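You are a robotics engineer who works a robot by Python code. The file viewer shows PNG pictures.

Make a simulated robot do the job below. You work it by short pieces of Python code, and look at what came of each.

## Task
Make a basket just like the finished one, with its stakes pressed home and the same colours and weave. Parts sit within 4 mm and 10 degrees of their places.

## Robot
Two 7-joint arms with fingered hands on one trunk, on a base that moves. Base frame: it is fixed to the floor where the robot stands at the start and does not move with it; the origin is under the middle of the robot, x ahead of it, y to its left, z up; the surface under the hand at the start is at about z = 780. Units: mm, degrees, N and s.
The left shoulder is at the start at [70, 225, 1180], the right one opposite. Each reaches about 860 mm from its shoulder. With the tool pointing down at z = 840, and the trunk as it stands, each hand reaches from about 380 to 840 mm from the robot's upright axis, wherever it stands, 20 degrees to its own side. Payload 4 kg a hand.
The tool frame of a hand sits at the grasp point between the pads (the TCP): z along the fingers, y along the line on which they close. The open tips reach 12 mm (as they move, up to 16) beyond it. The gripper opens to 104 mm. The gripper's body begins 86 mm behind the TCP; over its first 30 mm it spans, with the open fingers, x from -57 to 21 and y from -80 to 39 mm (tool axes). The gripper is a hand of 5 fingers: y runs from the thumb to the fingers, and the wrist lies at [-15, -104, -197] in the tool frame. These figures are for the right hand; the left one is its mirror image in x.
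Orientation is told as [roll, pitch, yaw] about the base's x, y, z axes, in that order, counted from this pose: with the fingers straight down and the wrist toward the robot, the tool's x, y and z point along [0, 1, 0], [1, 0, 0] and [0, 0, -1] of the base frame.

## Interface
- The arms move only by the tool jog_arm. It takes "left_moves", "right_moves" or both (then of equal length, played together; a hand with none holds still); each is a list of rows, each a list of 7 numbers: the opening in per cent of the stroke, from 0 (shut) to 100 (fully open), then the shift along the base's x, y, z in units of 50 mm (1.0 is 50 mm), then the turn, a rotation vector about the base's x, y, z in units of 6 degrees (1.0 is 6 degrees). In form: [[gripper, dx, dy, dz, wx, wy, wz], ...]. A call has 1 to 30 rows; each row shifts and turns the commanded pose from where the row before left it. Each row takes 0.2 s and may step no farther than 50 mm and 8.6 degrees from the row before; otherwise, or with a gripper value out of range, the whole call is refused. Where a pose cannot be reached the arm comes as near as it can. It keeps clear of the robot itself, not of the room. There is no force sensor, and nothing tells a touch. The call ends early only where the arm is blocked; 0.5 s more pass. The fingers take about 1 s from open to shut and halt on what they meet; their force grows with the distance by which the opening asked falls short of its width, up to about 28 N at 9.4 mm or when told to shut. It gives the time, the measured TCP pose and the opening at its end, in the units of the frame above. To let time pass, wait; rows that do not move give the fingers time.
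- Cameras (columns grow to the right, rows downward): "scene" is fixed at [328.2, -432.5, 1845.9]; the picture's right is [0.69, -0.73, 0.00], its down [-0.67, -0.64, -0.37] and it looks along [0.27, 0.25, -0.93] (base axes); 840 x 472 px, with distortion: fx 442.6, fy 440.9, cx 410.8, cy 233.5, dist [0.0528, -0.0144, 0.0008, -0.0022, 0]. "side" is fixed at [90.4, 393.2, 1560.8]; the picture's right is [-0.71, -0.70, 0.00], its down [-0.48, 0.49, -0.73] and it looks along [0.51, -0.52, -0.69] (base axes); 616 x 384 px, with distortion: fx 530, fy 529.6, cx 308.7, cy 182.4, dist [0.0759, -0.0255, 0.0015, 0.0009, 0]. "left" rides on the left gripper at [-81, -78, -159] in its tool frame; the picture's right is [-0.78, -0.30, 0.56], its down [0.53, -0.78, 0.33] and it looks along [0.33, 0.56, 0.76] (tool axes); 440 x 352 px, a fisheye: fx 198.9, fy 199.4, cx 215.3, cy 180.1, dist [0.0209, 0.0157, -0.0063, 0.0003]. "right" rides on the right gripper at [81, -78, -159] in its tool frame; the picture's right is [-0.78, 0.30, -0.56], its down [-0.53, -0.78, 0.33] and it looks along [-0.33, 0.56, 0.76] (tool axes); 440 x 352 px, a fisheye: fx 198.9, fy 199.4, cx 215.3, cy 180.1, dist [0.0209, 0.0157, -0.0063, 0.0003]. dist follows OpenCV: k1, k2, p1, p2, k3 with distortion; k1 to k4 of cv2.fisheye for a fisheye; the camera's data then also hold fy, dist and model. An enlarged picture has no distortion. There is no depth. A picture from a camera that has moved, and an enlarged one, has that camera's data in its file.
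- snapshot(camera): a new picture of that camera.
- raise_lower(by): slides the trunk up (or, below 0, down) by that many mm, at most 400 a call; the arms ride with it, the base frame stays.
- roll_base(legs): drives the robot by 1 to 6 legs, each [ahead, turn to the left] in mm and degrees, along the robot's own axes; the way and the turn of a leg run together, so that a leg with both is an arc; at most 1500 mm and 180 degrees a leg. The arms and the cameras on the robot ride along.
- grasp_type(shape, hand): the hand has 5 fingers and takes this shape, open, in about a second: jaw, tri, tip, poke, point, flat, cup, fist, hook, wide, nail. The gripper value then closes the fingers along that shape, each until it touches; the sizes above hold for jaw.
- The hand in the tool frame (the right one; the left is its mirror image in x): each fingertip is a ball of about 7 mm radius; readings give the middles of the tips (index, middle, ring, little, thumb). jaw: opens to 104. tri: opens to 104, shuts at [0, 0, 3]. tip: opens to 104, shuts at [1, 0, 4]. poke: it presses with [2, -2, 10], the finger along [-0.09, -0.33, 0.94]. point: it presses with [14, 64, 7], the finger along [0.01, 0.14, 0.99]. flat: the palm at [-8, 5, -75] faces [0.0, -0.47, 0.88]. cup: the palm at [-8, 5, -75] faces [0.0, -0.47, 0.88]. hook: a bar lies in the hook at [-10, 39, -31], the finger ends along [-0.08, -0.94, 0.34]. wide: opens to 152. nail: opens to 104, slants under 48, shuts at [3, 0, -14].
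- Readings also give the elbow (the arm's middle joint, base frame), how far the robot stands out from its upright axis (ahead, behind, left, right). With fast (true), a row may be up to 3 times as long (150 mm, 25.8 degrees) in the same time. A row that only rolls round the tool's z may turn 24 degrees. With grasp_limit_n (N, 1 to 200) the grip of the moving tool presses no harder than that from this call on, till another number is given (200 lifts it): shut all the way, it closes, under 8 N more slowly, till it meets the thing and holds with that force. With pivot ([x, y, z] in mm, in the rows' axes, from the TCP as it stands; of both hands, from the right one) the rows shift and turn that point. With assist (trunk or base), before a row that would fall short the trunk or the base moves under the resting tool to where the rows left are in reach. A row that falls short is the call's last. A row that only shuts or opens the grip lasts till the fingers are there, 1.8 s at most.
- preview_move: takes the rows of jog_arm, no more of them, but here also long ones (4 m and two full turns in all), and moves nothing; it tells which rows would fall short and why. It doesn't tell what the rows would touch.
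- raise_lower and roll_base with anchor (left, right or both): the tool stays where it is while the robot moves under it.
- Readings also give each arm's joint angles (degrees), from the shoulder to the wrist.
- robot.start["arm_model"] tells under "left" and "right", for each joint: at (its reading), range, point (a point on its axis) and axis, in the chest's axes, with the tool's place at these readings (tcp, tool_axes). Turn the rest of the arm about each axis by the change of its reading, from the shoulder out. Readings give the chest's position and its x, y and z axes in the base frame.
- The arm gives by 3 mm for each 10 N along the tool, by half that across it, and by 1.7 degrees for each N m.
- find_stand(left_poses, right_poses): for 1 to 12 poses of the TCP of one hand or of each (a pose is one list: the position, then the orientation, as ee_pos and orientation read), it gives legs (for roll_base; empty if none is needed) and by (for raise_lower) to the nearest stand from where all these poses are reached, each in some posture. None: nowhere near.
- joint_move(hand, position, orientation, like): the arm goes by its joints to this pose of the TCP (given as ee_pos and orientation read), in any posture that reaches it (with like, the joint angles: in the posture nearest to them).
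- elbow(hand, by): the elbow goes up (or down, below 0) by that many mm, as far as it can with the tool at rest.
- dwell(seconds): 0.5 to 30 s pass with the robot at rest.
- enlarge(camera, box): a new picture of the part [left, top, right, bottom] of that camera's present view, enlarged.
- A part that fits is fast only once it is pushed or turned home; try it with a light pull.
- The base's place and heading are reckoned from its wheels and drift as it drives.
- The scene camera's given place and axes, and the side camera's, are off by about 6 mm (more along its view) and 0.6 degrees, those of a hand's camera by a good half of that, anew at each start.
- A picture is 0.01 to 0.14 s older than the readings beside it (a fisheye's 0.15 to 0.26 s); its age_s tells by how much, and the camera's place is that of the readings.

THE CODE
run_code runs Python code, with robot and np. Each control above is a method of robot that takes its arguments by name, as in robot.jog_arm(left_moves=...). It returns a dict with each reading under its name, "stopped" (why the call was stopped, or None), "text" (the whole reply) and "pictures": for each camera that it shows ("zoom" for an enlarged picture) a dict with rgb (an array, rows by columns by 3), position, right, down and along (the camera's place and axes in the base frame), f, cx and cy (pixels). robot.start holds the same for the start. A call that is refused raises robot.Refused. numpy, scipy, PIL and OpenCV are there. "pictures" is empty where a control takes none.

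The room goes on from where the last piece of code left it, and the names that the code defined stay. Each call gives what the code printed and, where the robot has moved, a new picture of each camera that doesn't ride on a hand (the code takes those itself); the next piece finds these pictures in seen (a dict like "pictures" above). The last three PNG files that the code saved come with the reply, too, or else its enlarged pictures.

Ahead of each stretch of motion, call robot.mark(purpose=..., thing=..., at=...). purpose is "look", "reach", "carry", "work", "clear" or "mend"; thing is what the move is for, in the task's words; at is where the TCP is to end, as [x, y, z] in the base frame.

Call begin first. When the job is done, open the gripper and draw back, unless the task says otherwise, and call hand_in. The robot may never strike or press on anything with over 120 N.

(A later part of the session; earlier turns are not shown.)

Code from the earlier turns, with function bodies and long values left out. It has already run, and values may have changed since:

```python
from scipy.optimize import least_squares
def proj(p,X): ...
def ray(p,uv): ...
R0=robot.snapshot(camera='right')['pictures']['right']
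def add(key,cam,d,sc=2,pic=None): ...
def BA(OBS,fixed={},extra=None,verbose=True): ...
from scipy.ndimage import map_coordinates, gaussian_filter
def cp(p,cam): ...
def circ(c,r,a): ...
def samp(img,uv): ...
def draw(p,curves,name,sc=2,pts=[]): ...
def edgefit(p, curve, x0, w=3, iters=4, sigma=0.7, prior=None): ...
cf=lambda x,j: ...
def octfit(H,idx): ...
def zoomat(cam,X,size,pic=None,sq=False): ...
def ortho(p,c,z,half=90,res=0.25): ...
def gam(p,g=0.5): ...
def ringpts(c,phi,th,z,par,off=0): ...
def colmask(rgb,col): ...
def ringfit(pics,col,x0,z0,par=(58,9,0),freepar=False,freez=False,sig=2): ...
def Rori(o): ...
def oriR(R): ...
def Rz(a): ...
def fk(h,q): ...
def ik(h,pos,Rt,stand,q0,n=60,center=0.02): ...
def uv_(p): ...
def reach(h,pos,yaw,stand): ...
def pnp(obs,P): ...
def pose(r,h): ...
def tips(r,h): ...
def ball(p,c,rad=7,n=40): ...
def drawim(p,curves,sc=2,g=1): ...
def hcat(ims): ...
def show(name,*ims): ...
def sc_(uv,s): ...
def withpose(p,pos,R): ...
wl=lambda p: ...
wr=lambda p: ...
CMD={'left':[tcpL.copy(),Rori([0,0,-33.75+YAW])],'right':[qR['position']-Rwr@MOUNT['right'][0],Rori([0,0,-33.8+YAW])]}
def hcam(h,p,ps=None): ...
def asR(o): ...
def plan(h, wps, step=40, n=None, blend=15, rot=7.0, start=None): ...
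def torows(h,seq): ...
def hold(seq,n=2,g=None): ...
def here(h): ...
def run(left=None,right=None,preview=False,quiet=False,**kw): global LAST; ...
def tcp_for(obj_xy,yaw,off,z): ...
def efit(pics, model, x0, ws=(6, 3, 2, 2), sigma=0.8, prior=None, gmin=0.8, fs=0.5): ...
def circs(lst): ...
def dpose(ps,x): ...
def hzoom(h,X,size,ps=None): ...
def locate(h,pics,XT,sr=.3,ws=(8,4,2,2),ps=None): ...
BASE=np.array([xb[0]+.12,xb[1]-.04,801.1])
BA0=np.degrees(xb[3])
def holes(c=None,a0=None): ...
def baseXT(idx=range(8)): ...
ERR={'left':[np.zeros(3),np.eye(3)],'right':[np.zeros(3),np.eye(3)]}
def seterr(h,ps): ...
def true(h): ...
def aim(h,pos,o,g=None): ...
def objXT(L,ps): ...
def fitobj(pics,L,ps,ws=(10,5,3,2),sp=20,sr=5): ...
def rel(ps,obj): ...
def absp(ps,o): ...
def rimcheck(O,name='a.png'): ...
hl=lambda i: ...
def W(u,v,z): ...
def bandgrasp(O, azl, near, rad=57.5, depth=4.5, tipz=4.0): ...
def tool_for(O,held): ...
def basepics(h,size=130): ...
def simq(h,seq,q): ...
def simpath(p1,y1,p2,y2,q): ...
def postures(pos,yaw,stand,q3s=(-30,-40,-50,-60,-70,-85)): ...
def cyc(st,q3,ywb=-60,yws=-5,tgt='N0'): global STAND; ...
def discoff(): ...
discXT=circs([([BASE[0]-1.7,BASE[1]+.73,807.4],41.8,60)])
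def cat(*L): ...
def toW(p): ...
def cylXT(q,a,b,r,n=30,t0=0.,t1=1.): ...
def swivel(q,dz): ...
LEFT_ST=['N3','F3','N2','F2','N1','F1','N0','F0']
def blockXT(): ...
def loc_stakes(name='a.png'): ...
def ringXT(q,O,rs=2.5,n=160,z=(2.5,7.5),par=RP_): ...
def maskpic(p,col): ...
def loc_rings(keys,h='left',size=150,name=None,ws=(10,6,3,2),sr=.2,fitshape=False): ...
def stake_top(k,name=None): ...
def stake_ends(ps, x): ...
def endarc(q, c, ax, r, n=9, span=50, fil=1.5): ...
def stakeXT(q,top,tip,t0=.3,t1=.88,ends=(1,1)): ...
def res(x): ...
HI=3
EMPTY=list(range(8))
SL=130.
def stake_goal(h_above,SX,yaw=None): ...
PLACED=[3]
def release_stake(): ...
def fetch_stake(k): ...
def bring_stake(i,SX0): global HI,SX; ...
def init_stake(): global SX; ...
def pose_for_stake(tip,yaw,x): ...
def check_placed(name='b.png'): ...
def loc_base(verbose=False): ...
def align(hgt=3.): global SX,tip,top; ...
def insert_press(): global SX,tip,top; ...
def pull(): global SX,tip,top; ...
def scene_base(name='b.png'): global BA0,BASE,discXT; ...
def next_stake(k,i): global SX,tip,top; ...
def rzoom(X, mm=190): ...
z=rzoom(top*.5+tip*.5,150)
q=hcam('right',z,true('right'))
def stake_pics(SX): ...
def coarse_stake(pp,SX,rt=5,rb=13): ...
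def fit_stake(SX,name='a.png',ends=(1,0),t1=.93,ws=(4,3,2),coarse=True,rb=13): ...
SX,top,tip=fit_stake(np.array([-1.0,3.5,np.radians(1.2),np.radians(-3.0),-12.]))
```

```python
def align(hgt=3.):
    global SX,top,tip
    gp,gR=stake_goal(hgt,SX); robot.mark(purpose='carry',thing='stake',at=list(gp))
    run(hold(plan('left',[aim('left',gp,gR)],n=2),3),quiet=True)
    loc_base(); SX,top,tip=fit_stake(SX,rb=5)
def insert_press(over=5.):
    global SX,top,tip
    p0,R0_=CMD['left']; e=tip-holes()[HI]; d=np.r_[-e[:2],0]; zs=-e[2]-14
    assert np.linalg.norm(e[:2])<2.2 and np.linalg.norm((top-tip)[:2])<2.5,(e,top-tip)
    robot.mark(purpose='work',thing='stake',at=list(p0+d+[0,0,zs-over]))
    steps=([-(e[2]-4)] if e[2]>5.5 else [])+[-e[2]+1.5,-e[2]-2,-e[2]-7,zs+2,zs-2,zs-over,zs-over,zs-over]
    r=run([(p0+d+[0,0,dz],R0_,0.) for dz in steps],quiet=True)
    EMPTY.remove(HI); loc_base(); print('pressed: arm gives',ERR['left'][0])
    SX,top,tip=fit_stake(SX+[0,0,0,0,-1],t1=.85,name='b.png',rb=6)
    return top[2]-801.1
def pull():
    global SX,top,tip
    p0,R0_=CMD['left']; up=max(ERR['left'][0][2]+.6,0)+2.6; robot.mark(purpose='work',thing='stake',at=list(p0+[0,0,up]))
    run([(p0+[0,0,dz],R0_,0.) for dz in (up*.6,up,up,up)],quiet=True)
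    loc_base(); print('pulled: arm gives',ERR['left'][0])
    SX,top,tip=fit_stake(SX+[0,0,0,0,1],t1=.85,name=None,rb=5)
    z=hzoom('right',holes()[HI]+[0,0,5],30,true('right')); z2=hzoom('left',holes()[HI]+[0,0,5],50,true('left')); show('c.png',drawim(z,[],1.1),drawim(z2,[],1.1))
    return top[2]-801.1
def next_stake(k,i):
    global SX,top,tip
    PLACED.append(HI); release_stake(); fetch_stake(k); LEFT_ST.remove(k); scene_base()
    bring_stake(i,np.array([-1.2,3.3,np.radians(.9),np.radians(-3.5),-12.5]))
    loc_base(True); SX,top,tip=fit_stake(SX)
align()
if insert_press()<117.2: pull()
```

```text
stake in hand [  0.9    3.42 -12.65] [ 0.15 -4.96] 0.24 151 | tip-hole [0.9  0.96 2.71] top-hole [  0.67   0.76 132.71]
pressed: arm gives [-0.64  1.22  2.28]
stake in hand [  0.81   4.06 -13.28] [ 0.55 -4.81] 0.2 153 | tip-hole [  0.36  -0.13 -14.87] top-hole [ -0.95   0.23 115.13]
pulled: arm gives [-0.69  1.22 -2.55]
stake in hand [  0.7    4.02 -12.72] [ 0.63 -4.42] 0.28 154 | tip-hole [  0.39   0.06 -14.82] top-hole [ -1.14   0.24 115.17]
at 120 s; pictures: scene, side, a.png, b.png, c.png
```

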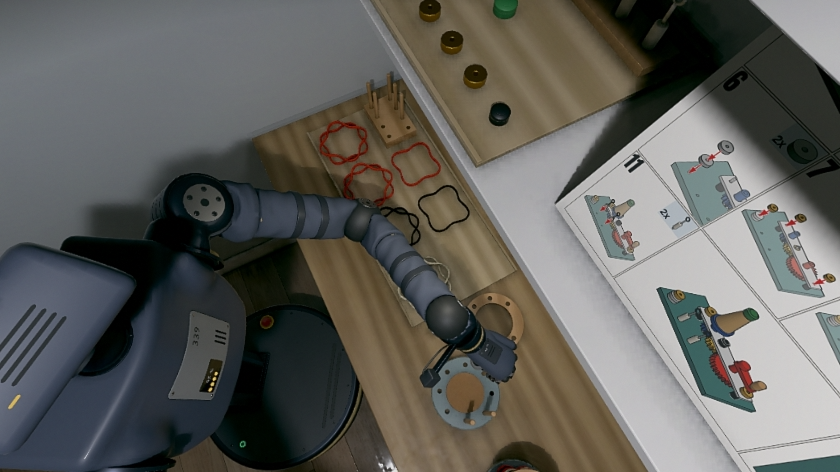

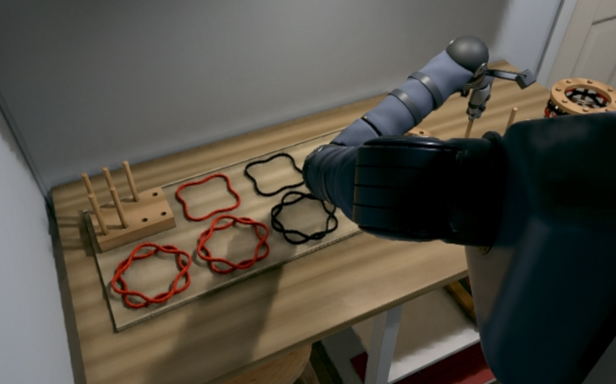

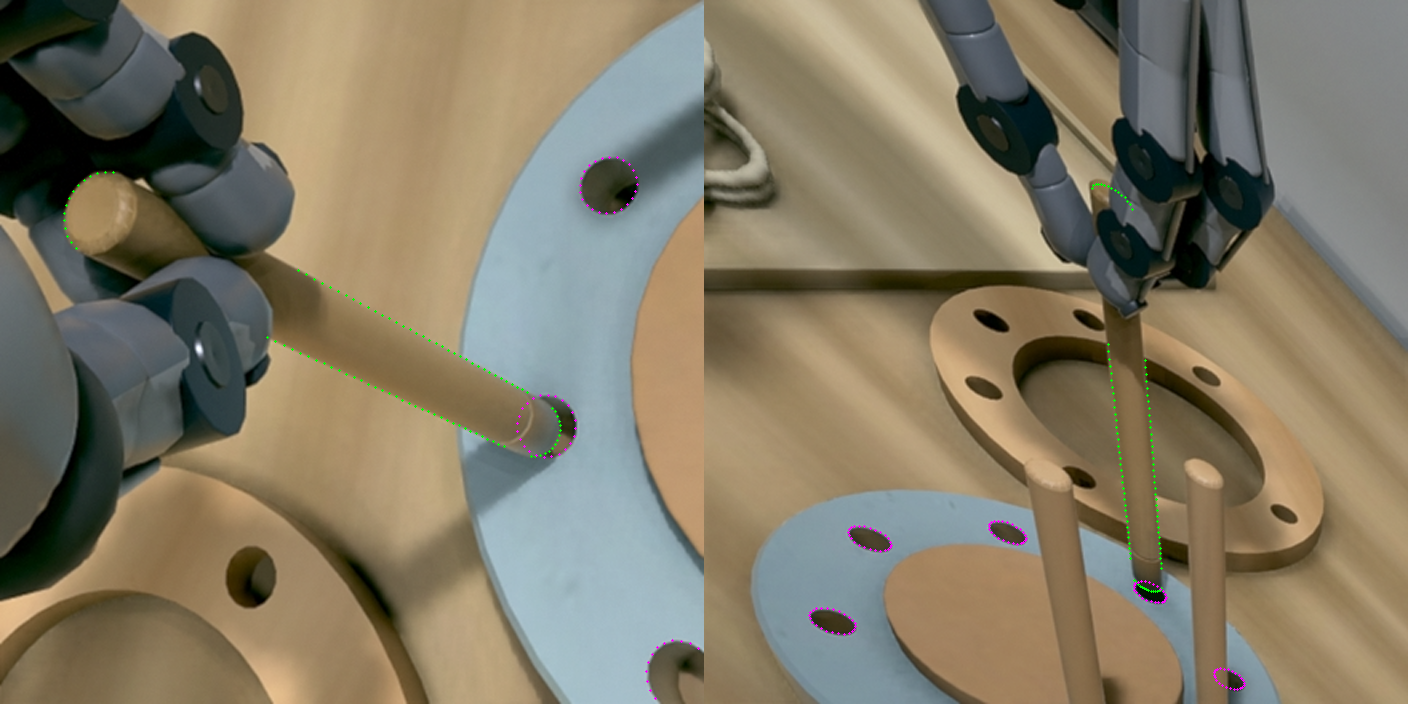

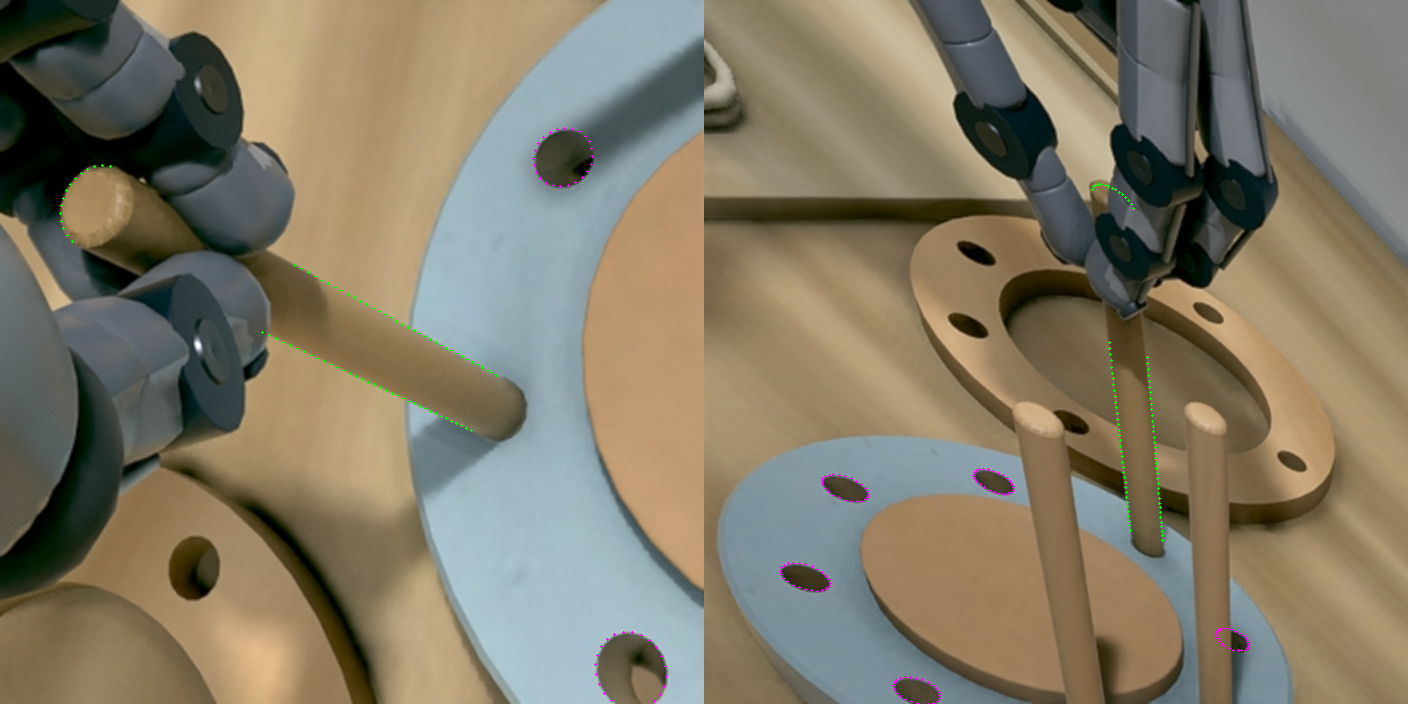

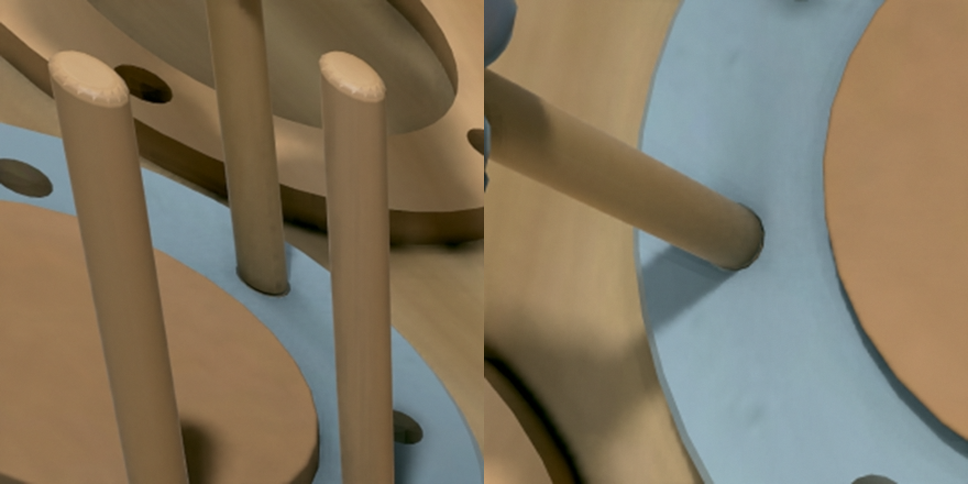

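```python
def release_stake():
    p0,R0_=CMD['left']
    robot.mark(purpose='clear',thing='stake',at=list(p0+[0,0,34]))
    run([(p0+[0,0,-2.],R0_,17.),(p0+[0,0,12],R0_,17.),(p0+[0,0,34],R0_,20.)],quiet=True)
next_stake('F2',2)
```

```text
left rows 26 t 127.6 cmd [859.53  97.28 905.3 ] read-cmd [1.7  0.67 1.18] ori [-0.2, 0.3, -6.2] w 0.0 elbow [497.5, 247.6, 1019.0] q [-23.7, 56.9, 46.4, 93.4, 45.0, -74.2, 23.7]
elbow uv [393.59 390.12] [[-9.9, 7.5, 5.6], [8.9, 6.8, 3.5], [2.4, -7.2, 2.1]]
base moved [-0.08  0.1   0.07] 0.15 208
disc off [-1.62  0.74] 0.36 87
tops off [[-0.2, 0.7], [-0.1, 0.1], [-0.1, 0.1]]
clearance 38.853722126095924
left rows 28 t 133.3 cmd [ 476.38 -547.33  927.64] read-cmd [0.78 0.02 0.54] ori [-1.1, -3.7, -76.1] w 0.0 elbow [521.1, -149.7, 997.4] q [54.5, 11.9, -49.2, 87.7, 31.9, -78.0, 27.1]
[[-9.9, 7.5, 5.6], [8.8, 4.8, 2.7], [0.8, -7.0, 2.7]]
left err [-0.23  0.29 -0.37] [ 0.07  0.11 -0.06] 0.19 392
right err [-0.57 -0.63 -1.06] [ 0.1  -0.03 -0.01] 0.3 380
stake in hand [ -6.67  -2.44 -20.83] [ 2.87 -4.32] 0.31 114 | tip-hole [-3.18  6.17 17.13] top-hole [ -6.88   3.54 147.05]
at 133 s; pictures: scene, side, b.png, a.png
```

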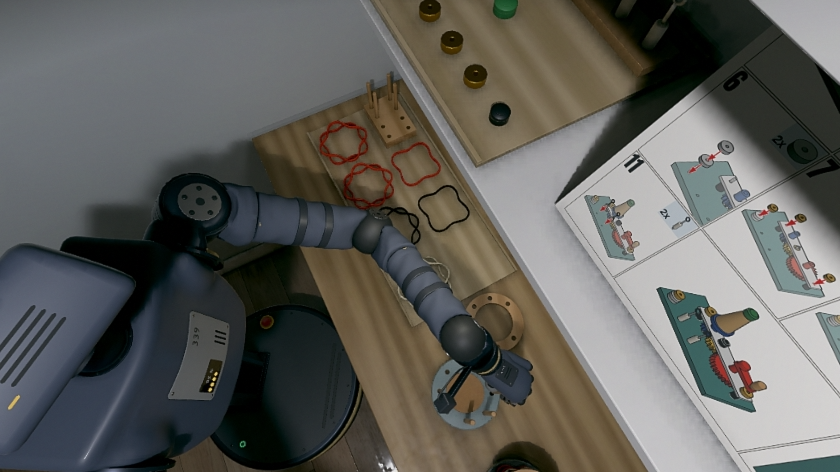

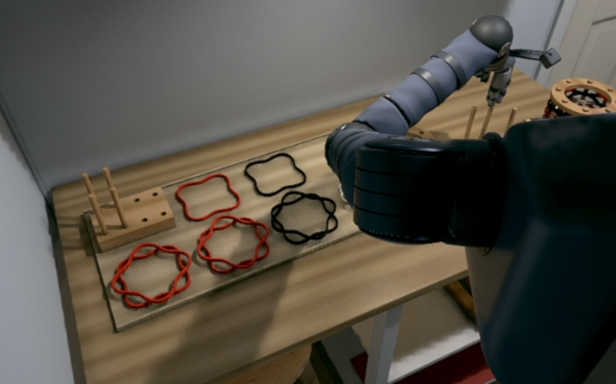

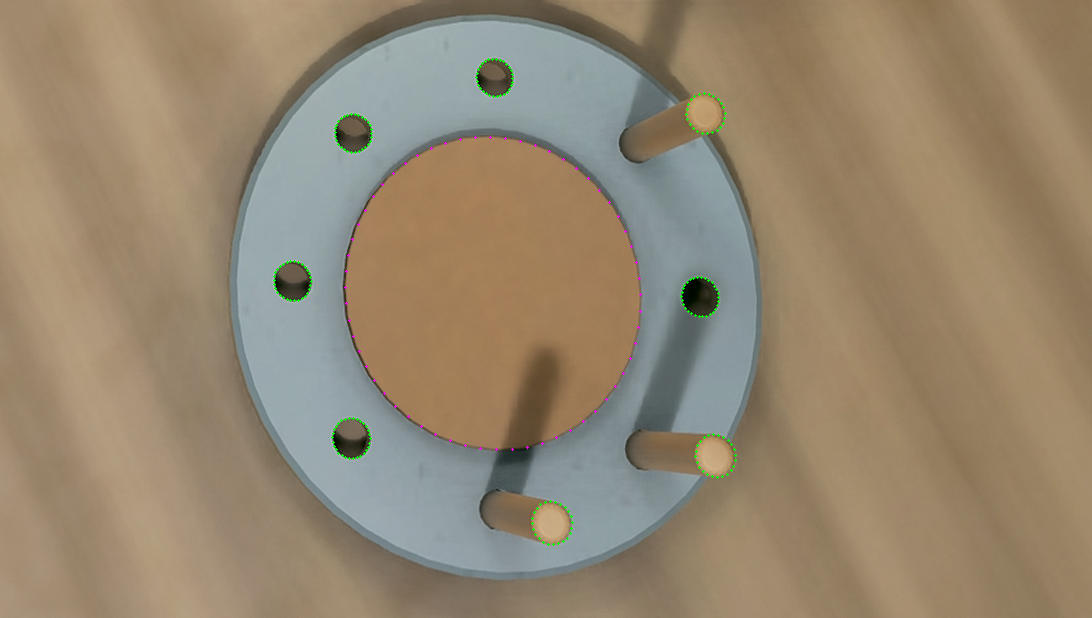

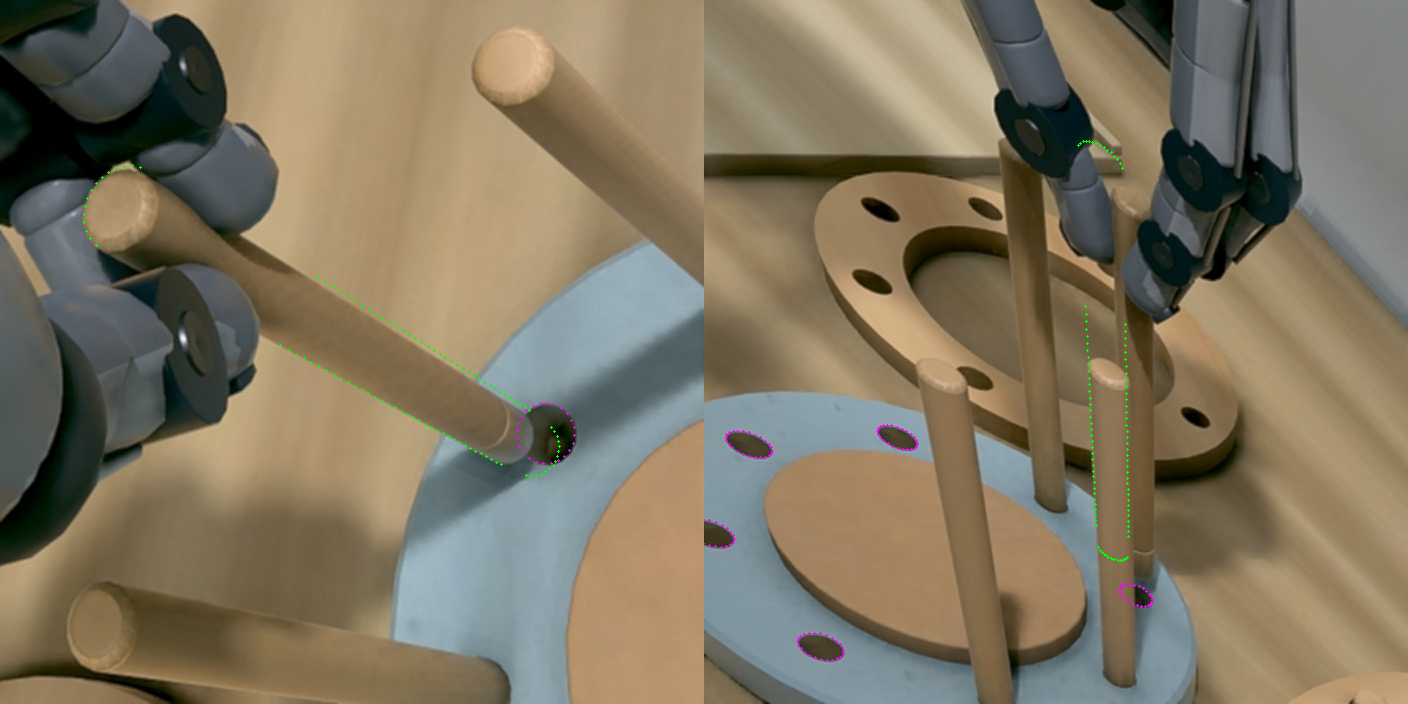

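```python
SX0=np.array([-1.2,3.3,np.radians(.9),np.radians(-3.5),-12.5])
print(SX, PLACED, EMPTY, HI, LEFT_ST)
loc_base(True)
pp=stake_pics(SX0); TL=true('left'); top,tip=stake_ends(TL,SX0)
show('a.png',*[drawim(c,[stakeXT(c,top,tip,.33,.93,(1,1))[0][::2],baseXT(EMPTY)[0][::2]],2.1,.9) for c in pp])
z3=zoomat('scene',BASE+[0,0,60],140); q3=cp(z3,'s'); z4=zoomat('side',BASE+[0,0,60],140); q4=cp(z4,'d')
show('b.png',drawim(q3,[stakeXT(q3,top,tip,.33,.93,(1,1))[0][::2]],1.2,.9),drawim(q4,[stakeXT(q4,top,tip,.33,.93,(1,1))[0][::2]],1.4,.9))
```

```text
[ -6.67  -2.44   0.05  -0.08 -20.83] [3, 4, 1] [0, 2, 5, 6, 7] 2 ['N1', 'F1', 'N0', 'F0']
left err [-0.21  0.31 -0.41] [ 0.06  0.1  -0.06] 0.19 394
right err [-0.65 -0.38 -0.98] [ 0.07 -0.04 -0.03] 0.29 377
at 133 s; pictures: a.png, b.png
```

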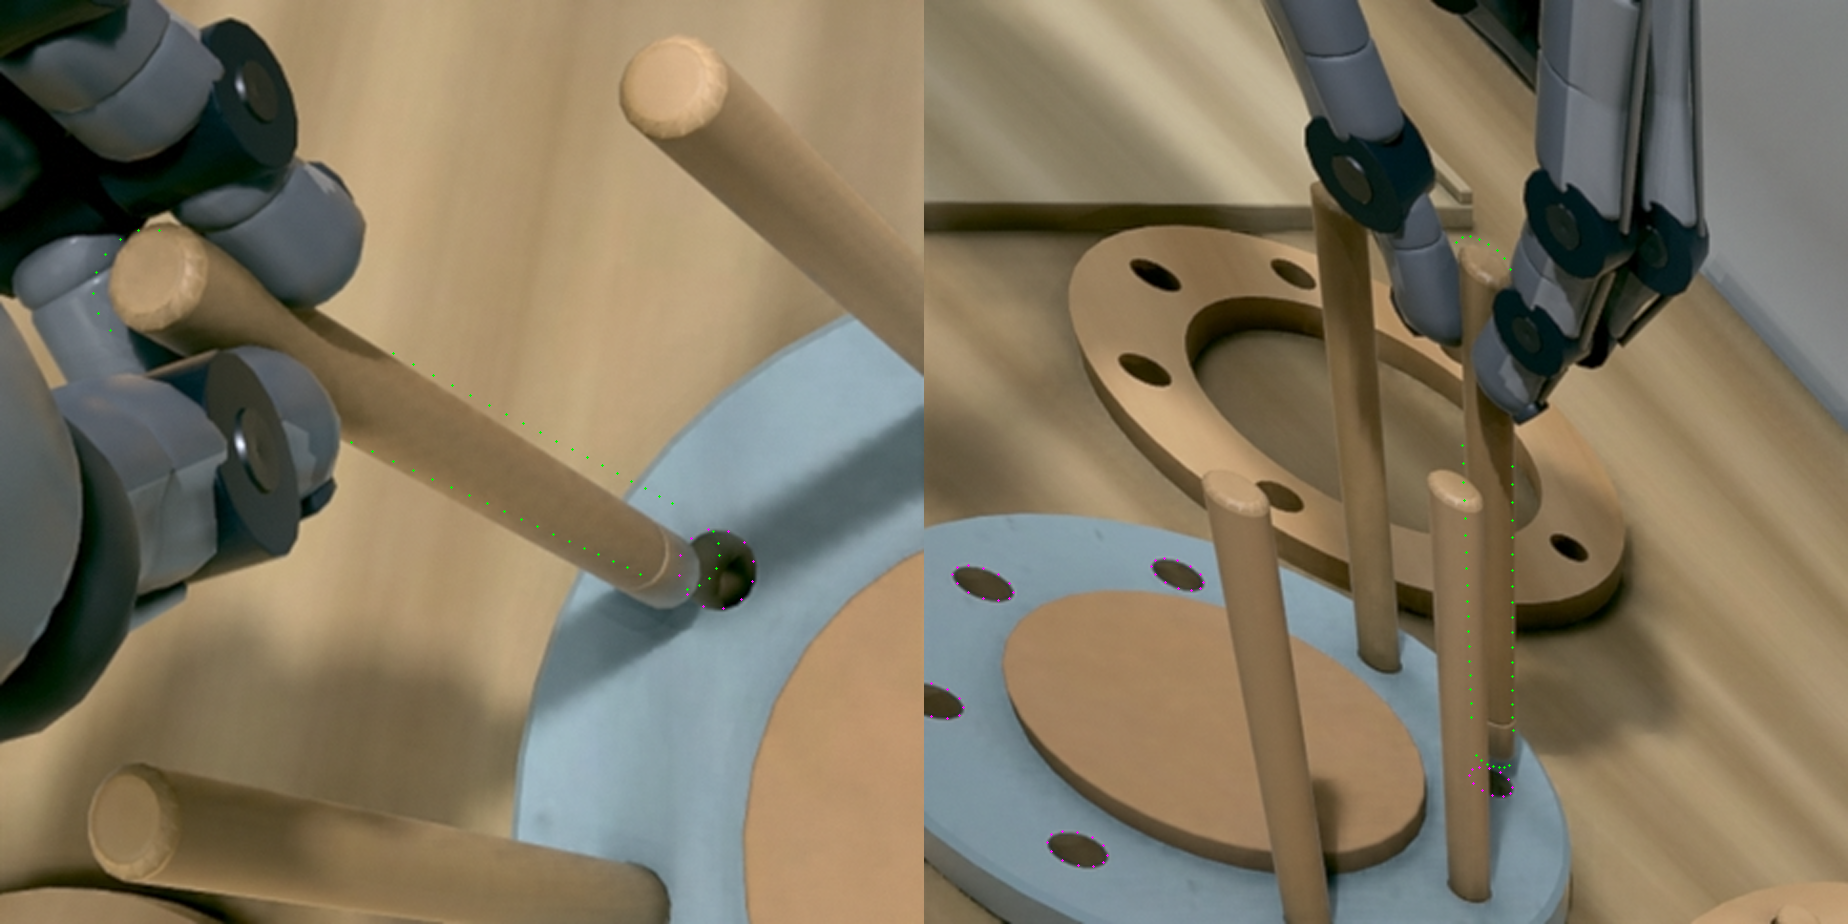

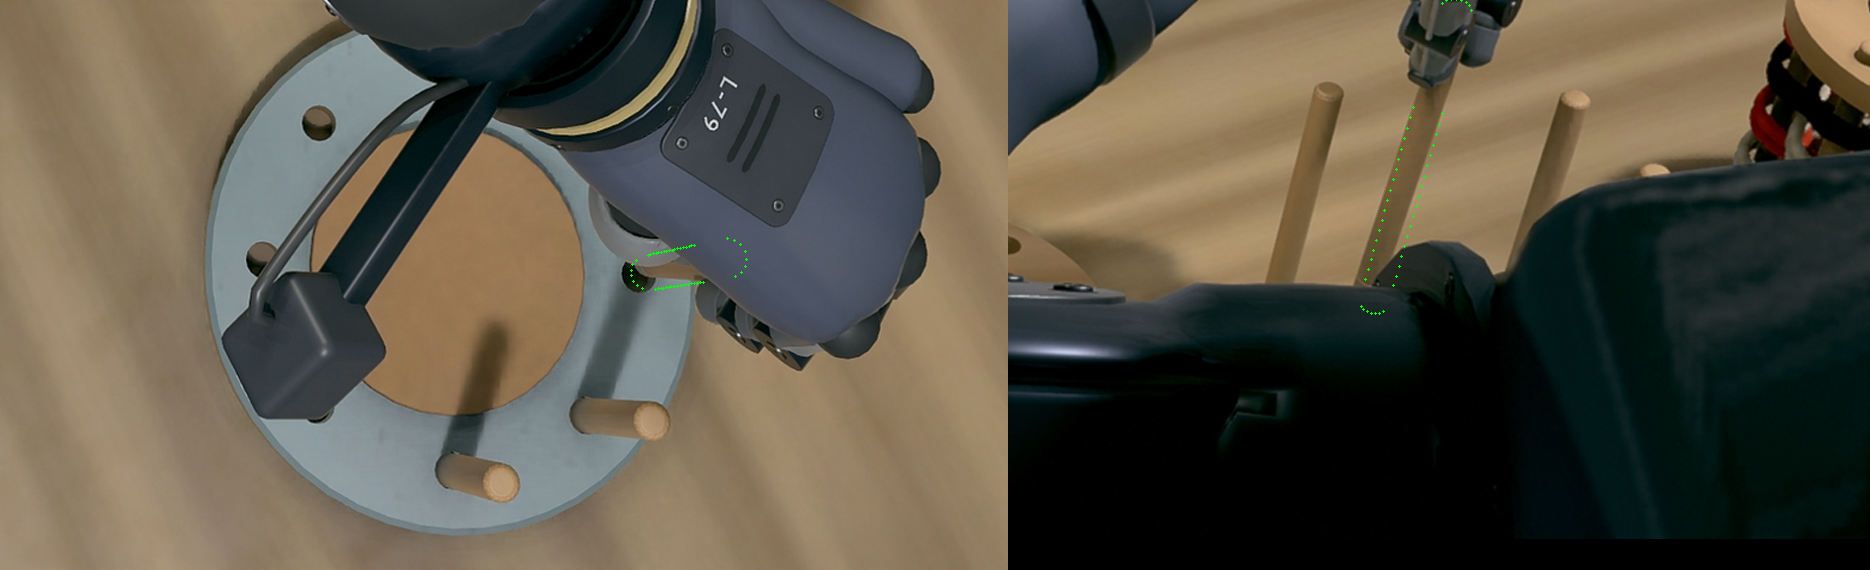

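```python
def free_of(q,X,marg=1.5,skip=()):
    c=q['position']; ok=np.ones(len(X),bool)
    for j in PLACED:
        if j in skip: continue
        h=holes()[j]; d=X-c; t=((h[:2]-c[:2])@d[:,:2].T)/(d[:,:2]**2).sum(1); P=c+d*t[:,None]
        ok&=~((np.linalg.norm(P[:,:2]-h[:2],axis=1)<4.95+marg)&(P[:,2]<917+8)&(P[:,2]>795)&(t<1))
    return ok
def coarse_stake(pp,SX,rt=5,rb=13):
    TL=true('left'); top,tip=stake_ends(TL,SX); planes=[]
    for j,q in enumerate(pp):
        img=gaussian_filter(np.asarray(q['rgb'],float),(1,1,0)); ax=(tip-top)/SL; s=np.cross(ax,top-q['position']); s/=np.linalg.norm(s)
        t=np.linspace(.36 if j==0 else .42,.97,40); off=np.arange(-22,22.01,.25)
        G=(top+np.outer(t,tip-top))[:,None]+off[None,:,None]*s; v=samp(img,proj(q,G.reshape(-1,3)).reshape(len(t),len(off),2))
        g=np.linalg.norm(np.gradient(v,axis=1),axis=2); g=np.sqrt(np.minimum(g,4)); fr=free_of(q,G.reshape(-1,3),1.2).reshape(g.shape); g=np.where(fr,g,np.median(g)*1.1); best=(-1,0,0)
        for a in np.arange(-rt,rt+.1,.25):
            for b in np.arange(-rb,rb+.1,.25):
                o=a+(b-a)*t; i=np.arange(len(t)); f=lambda d:g[i,np.round((o+d+22)*4).astype(int)].mean()
                sc=min(f(4.95),f(-4.95))+.5*(f(4.95)+f(-4.95))-(f(0)+f(2.5)+f(-2.5))/3-.002*(a*a+b*b/4)
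                if sc>best[0]: best=(sc,a,b)
        planes.append((q['position'],top+best[1]*s,tip+best[2]*s))
    def res(x):
        e=stake_ends(TL,np.r_[x,SX[4]]); r=[]
        for c,a,b in planes:
            n=np.cross(a-c,b-c); n/=np.linalg.norm(n); r+=[(e[0]-c)@n,(e[1]-c)@n]
        return r
    return np.r_[least_squares(res,SX[:4]).x,SX[4]]
def fit_stake(SX,name='a.png',ends=(1,0),t1=.93,ws=(4,3,2),coarse=True,rb=13):
    TL=true('left'); pp=stake_pics(SX)
    if coarse: SX=coarse_stake(pp,SX,rb=rb)
    def full(x,j): return stakeXT(pp[j],*stake_ends(TL,x),t0=.33 if j==0 else .42,t1=t1,ends=(1 if j==0 else 0,ends[1]))
    ms=[free_of(pp[j],full(SX,j)[0],2.) for j in range(2)]
    def model(x,j): X,T=full(x,j); return (pp[j],X[ms[j]],T[ms[j]])
    z,e,n=efit(pp[:1],lambda z,j:(pp[0],*endarc(pp[0],stake_ends(TL,np.r_[SX[:4],z])[0],-TL[1]@np.r_[SX[2:4],1],4.95,21,70)),[SX[4]],(16,8,4))
    x,e,n=efit(pp,model,np.r_[SX[:4],z],ws,prior=lambda x:(x[[0,1,4]]-SX[[0,1,4]])/5,gmin=.5)
    top,tip=stake_ends(TL,x); H=holes()[HI]
    print('stake in hand',x[[0,1,4]],np.degrees(x[2:4]),e,n,[m.sum() for m in ms],'| tip-hole',tip-H,'top-hole',top-H)
    if name: show(name,*[drawim(c,[stakeXT(c,top,tip,.33,t1,(1,t1>.9))[0],baseXT(EMPTY)[0] if EMPTY else discXT[0]],1.6,.9) for j,c in enumerate(pp)])
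    return x,top,tip
SX,top,tip=fit_stake(SX0)
show('b.png',drawim(q3,[stakeXT(q3,top,tip,.33,.93,(1,1))[0][::2]],1.2,.9),drawim(q4,[stakeXT(q4,top,tip,.33,.93,(1,1))[0][::2]],1.4,.9))
```

```text
stake in hand [ -1.56   4.05 -10.6 ] [ 3.05 -4.15] 0.14 118 [np.int64(87), np.int64(36)] | tip-hole [4.17 1.19 7.16] top-hole [ -0.02  -1.15 137.08]
at 133 s; pictures: a.png, b.png
```

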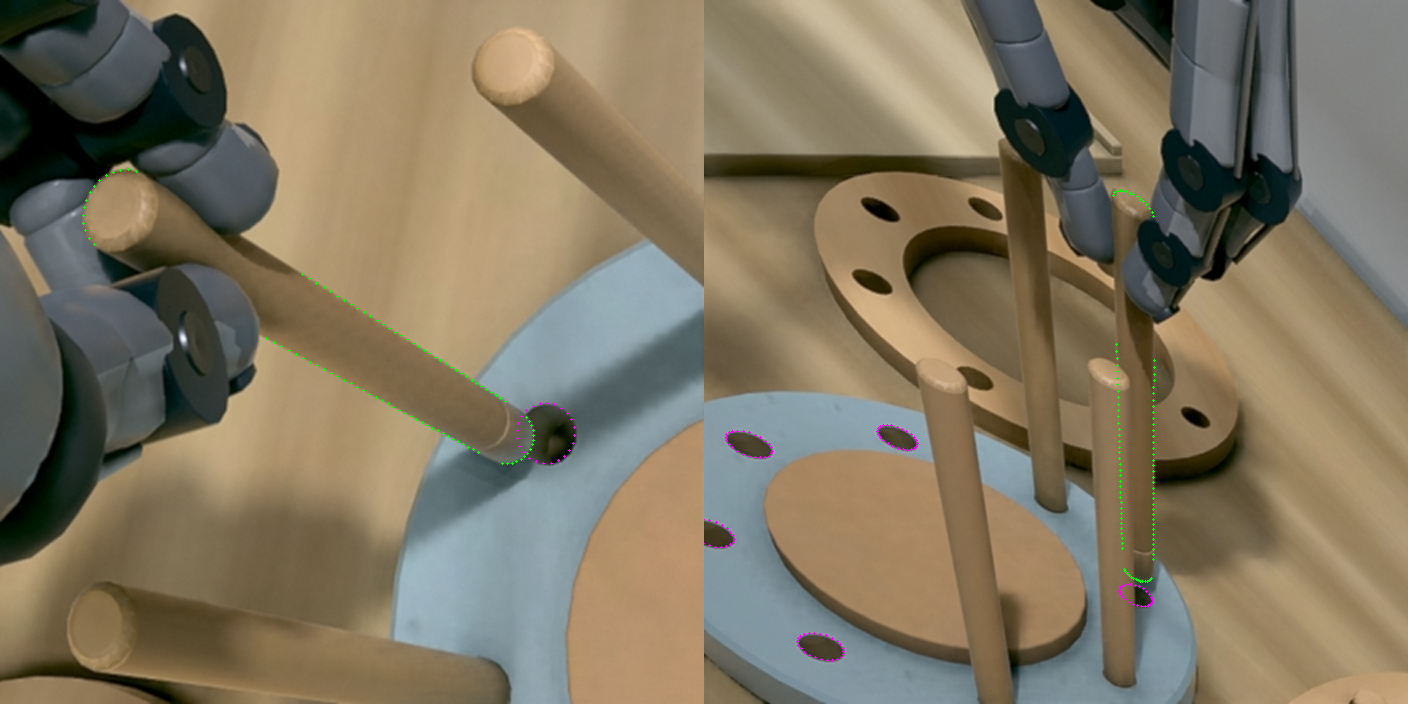

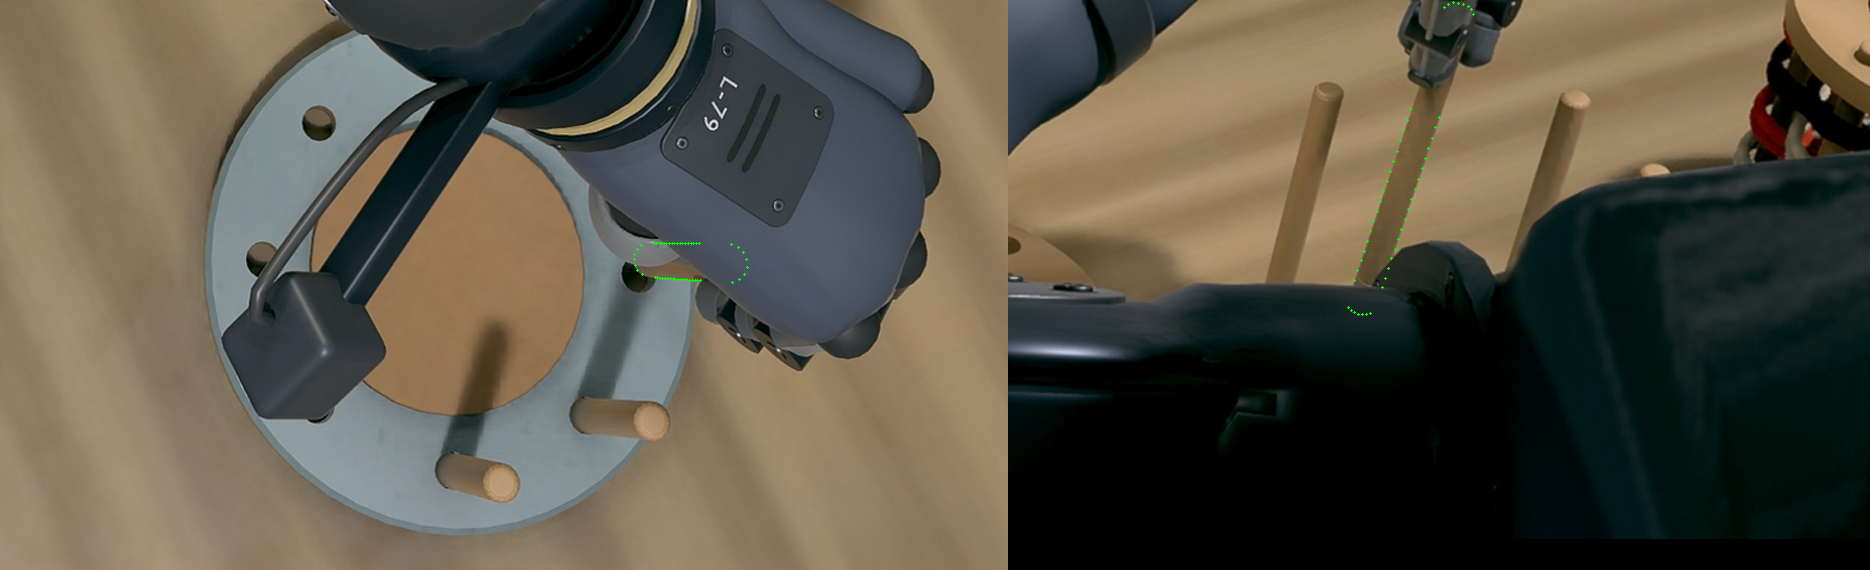

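```python
align()
```

```text
stake in hand [ -1.95   3.57 -11.18] [ 3.43 -3.89] 0.19 121 [np.int64(87), np.int64(36)] | tip-hole [ 0.52 -0.3   3.24] top-hole [ -0.88  -0.55 133.24]
at 134 s; pictures: scene, side, a.png
```

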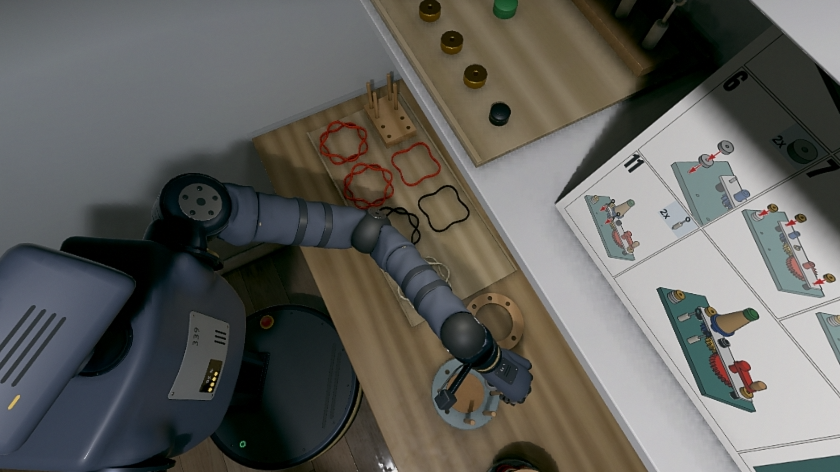

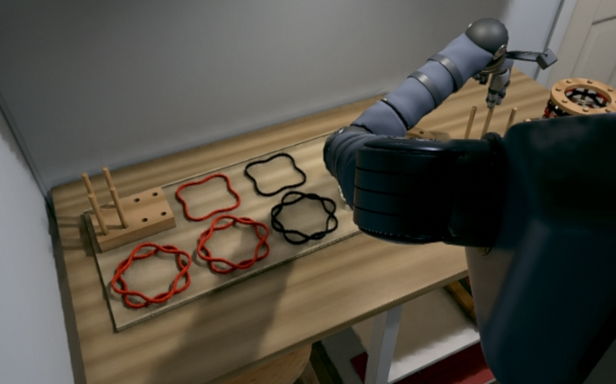

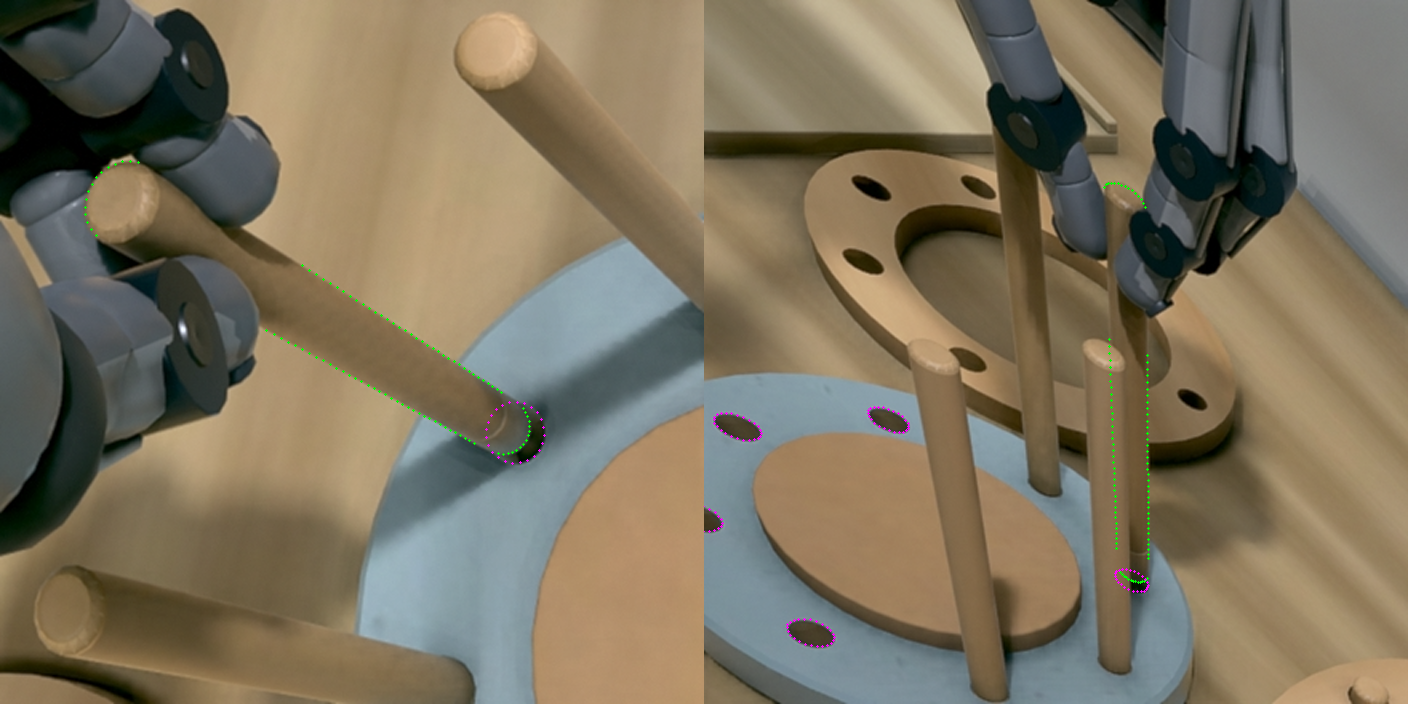

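```python
hgt=insert_press(); print('top above base',hgt)
if hgt<117.2: print('after pull',pull())
```

```text
pressed: arm gives [-0.45 -0.01  1.94]
stake in hand [ -0.69   5.22 -11.88] [ 2.75 -4.82] 0.15 121 [np.int64(87), np.int64(36)] | tip-hole [ -0.06   0.29 -15.56] top-hole [  0.45  -1.1  114.43]
top above base 114.42849216726756
pulled: arm gives [ 0.07  0.17 -2.01]
stake in hand [ -0.84   5.48 -10.33] [ 2.5  -4.62] 0.13 123 [np.int64(87), np.int64(36)] | tip-hole [ -0.12   0.25 -15.94] top-hole [  0.93  -1.17 114.05]
after pull 114.0475786859929
at 137 s; pictures: scene, side, b.png, c.png
```

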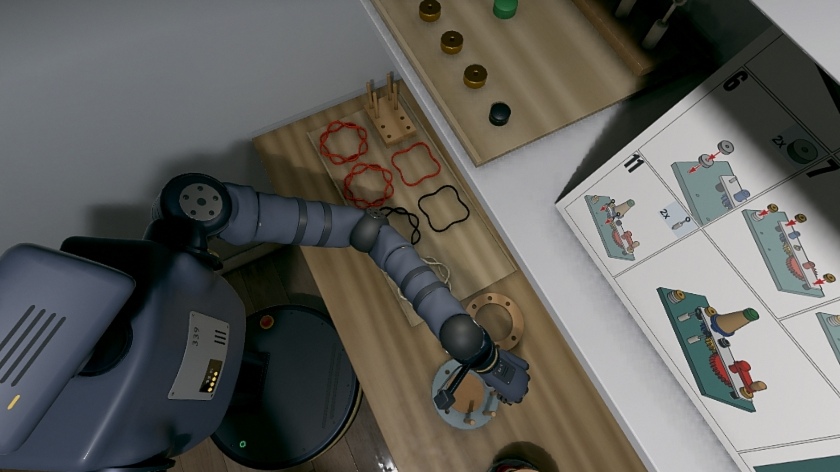

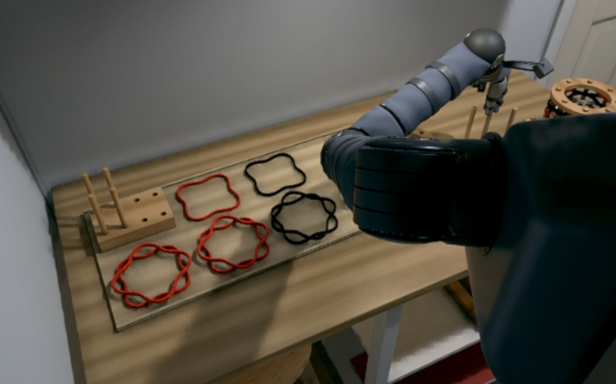

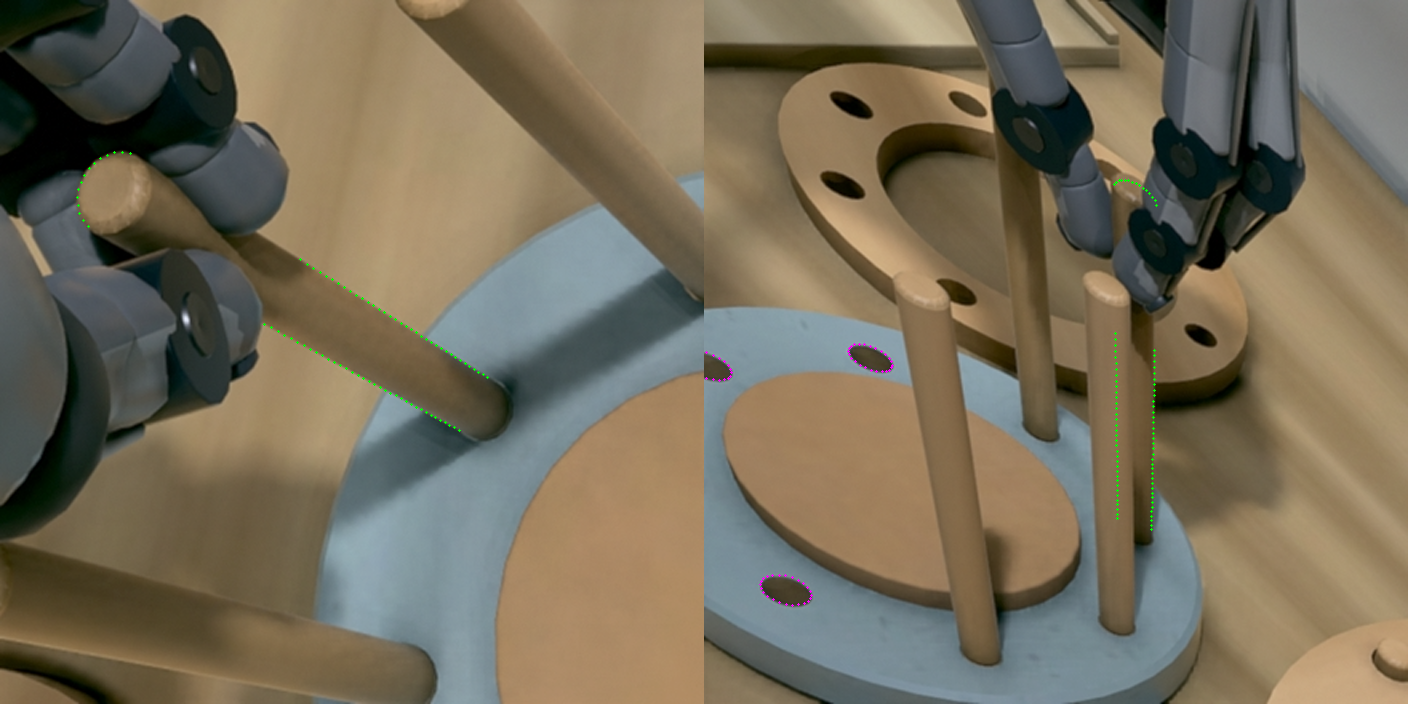

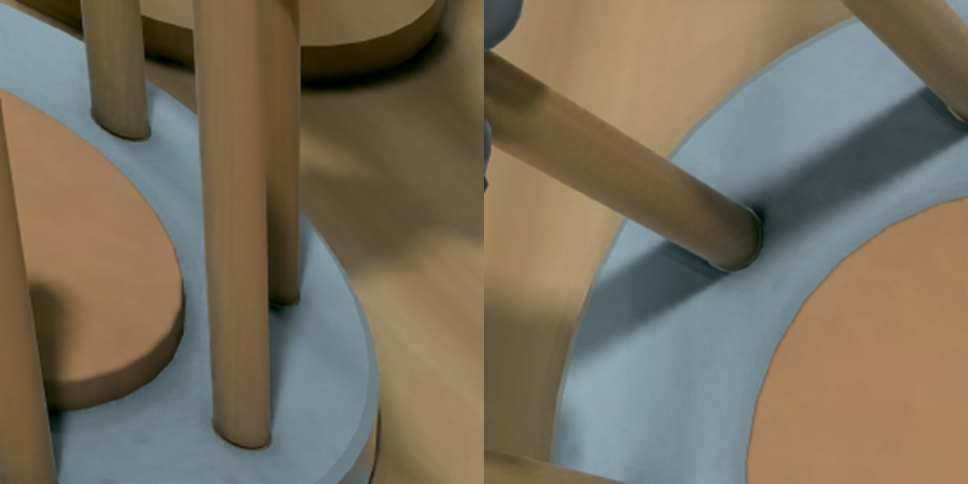

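```python
next_stake('N1',6)
```

```text
left rows 27 t 146.0 cmd [813.82 150.   905.3 ] read-cmd [ 0.04 -0.75 -0.72] ori [0.0, 0.1, -6.3] w 0.6 elbow [441.0, 271.0, 997.2] q [-32.9, 47.8, 59.8, 101.2, 46.4, -76.3, 17.1]
elbow uv [397.3  329.07] [[-8.8, 8.7, 4.3], [9.2, 2.2, 3.3], [0.3, -8.3, 2.6]]
base moved [ 0.12 -0.2  -0.16] 0.14 191
disc off [-1.68  0.74] 0.34 92
tops off [[-0.1, 0.5], [-0.0, 0.1], [-0.8, 0.6], [-0.7, 0.0]]
clearance 85.51317931583321
left rows 27 t 151.9 cmd [ 400.02 -460.05  927.64] read-cmd [-0.91  3.09  0.64] ori [-1.1, -3.8, -76.3] w 1.3 elbow [517.0, -109.4, 965.7] q [46.5, 16.9, -52.6, 113.6, 26.8, -90.7, 39.6]
[[-8.3, 9.4, 3.7], [9.1, 3.0, 2.7], [-0.8, -9.2, 2.3]]
left err [-1.59  1.99  0.46] [ 0.04  0.14 -0.14] 0.27 314
right err [-0.66  0.11 -0.95] [-0.04 -0.11 -0.01] 0.33 386
stake in hand [ -1.9    2.45 -13.56] [ 2.3  -1.92] 0.2 143 [np.int64(87), np.int64(72)] | tip-hole [ 1.58 -0.4  10.86] top-hole [ -2.19   2.61 140.77]
at 152 s; pictures: scene, side, b.png, a.png
```

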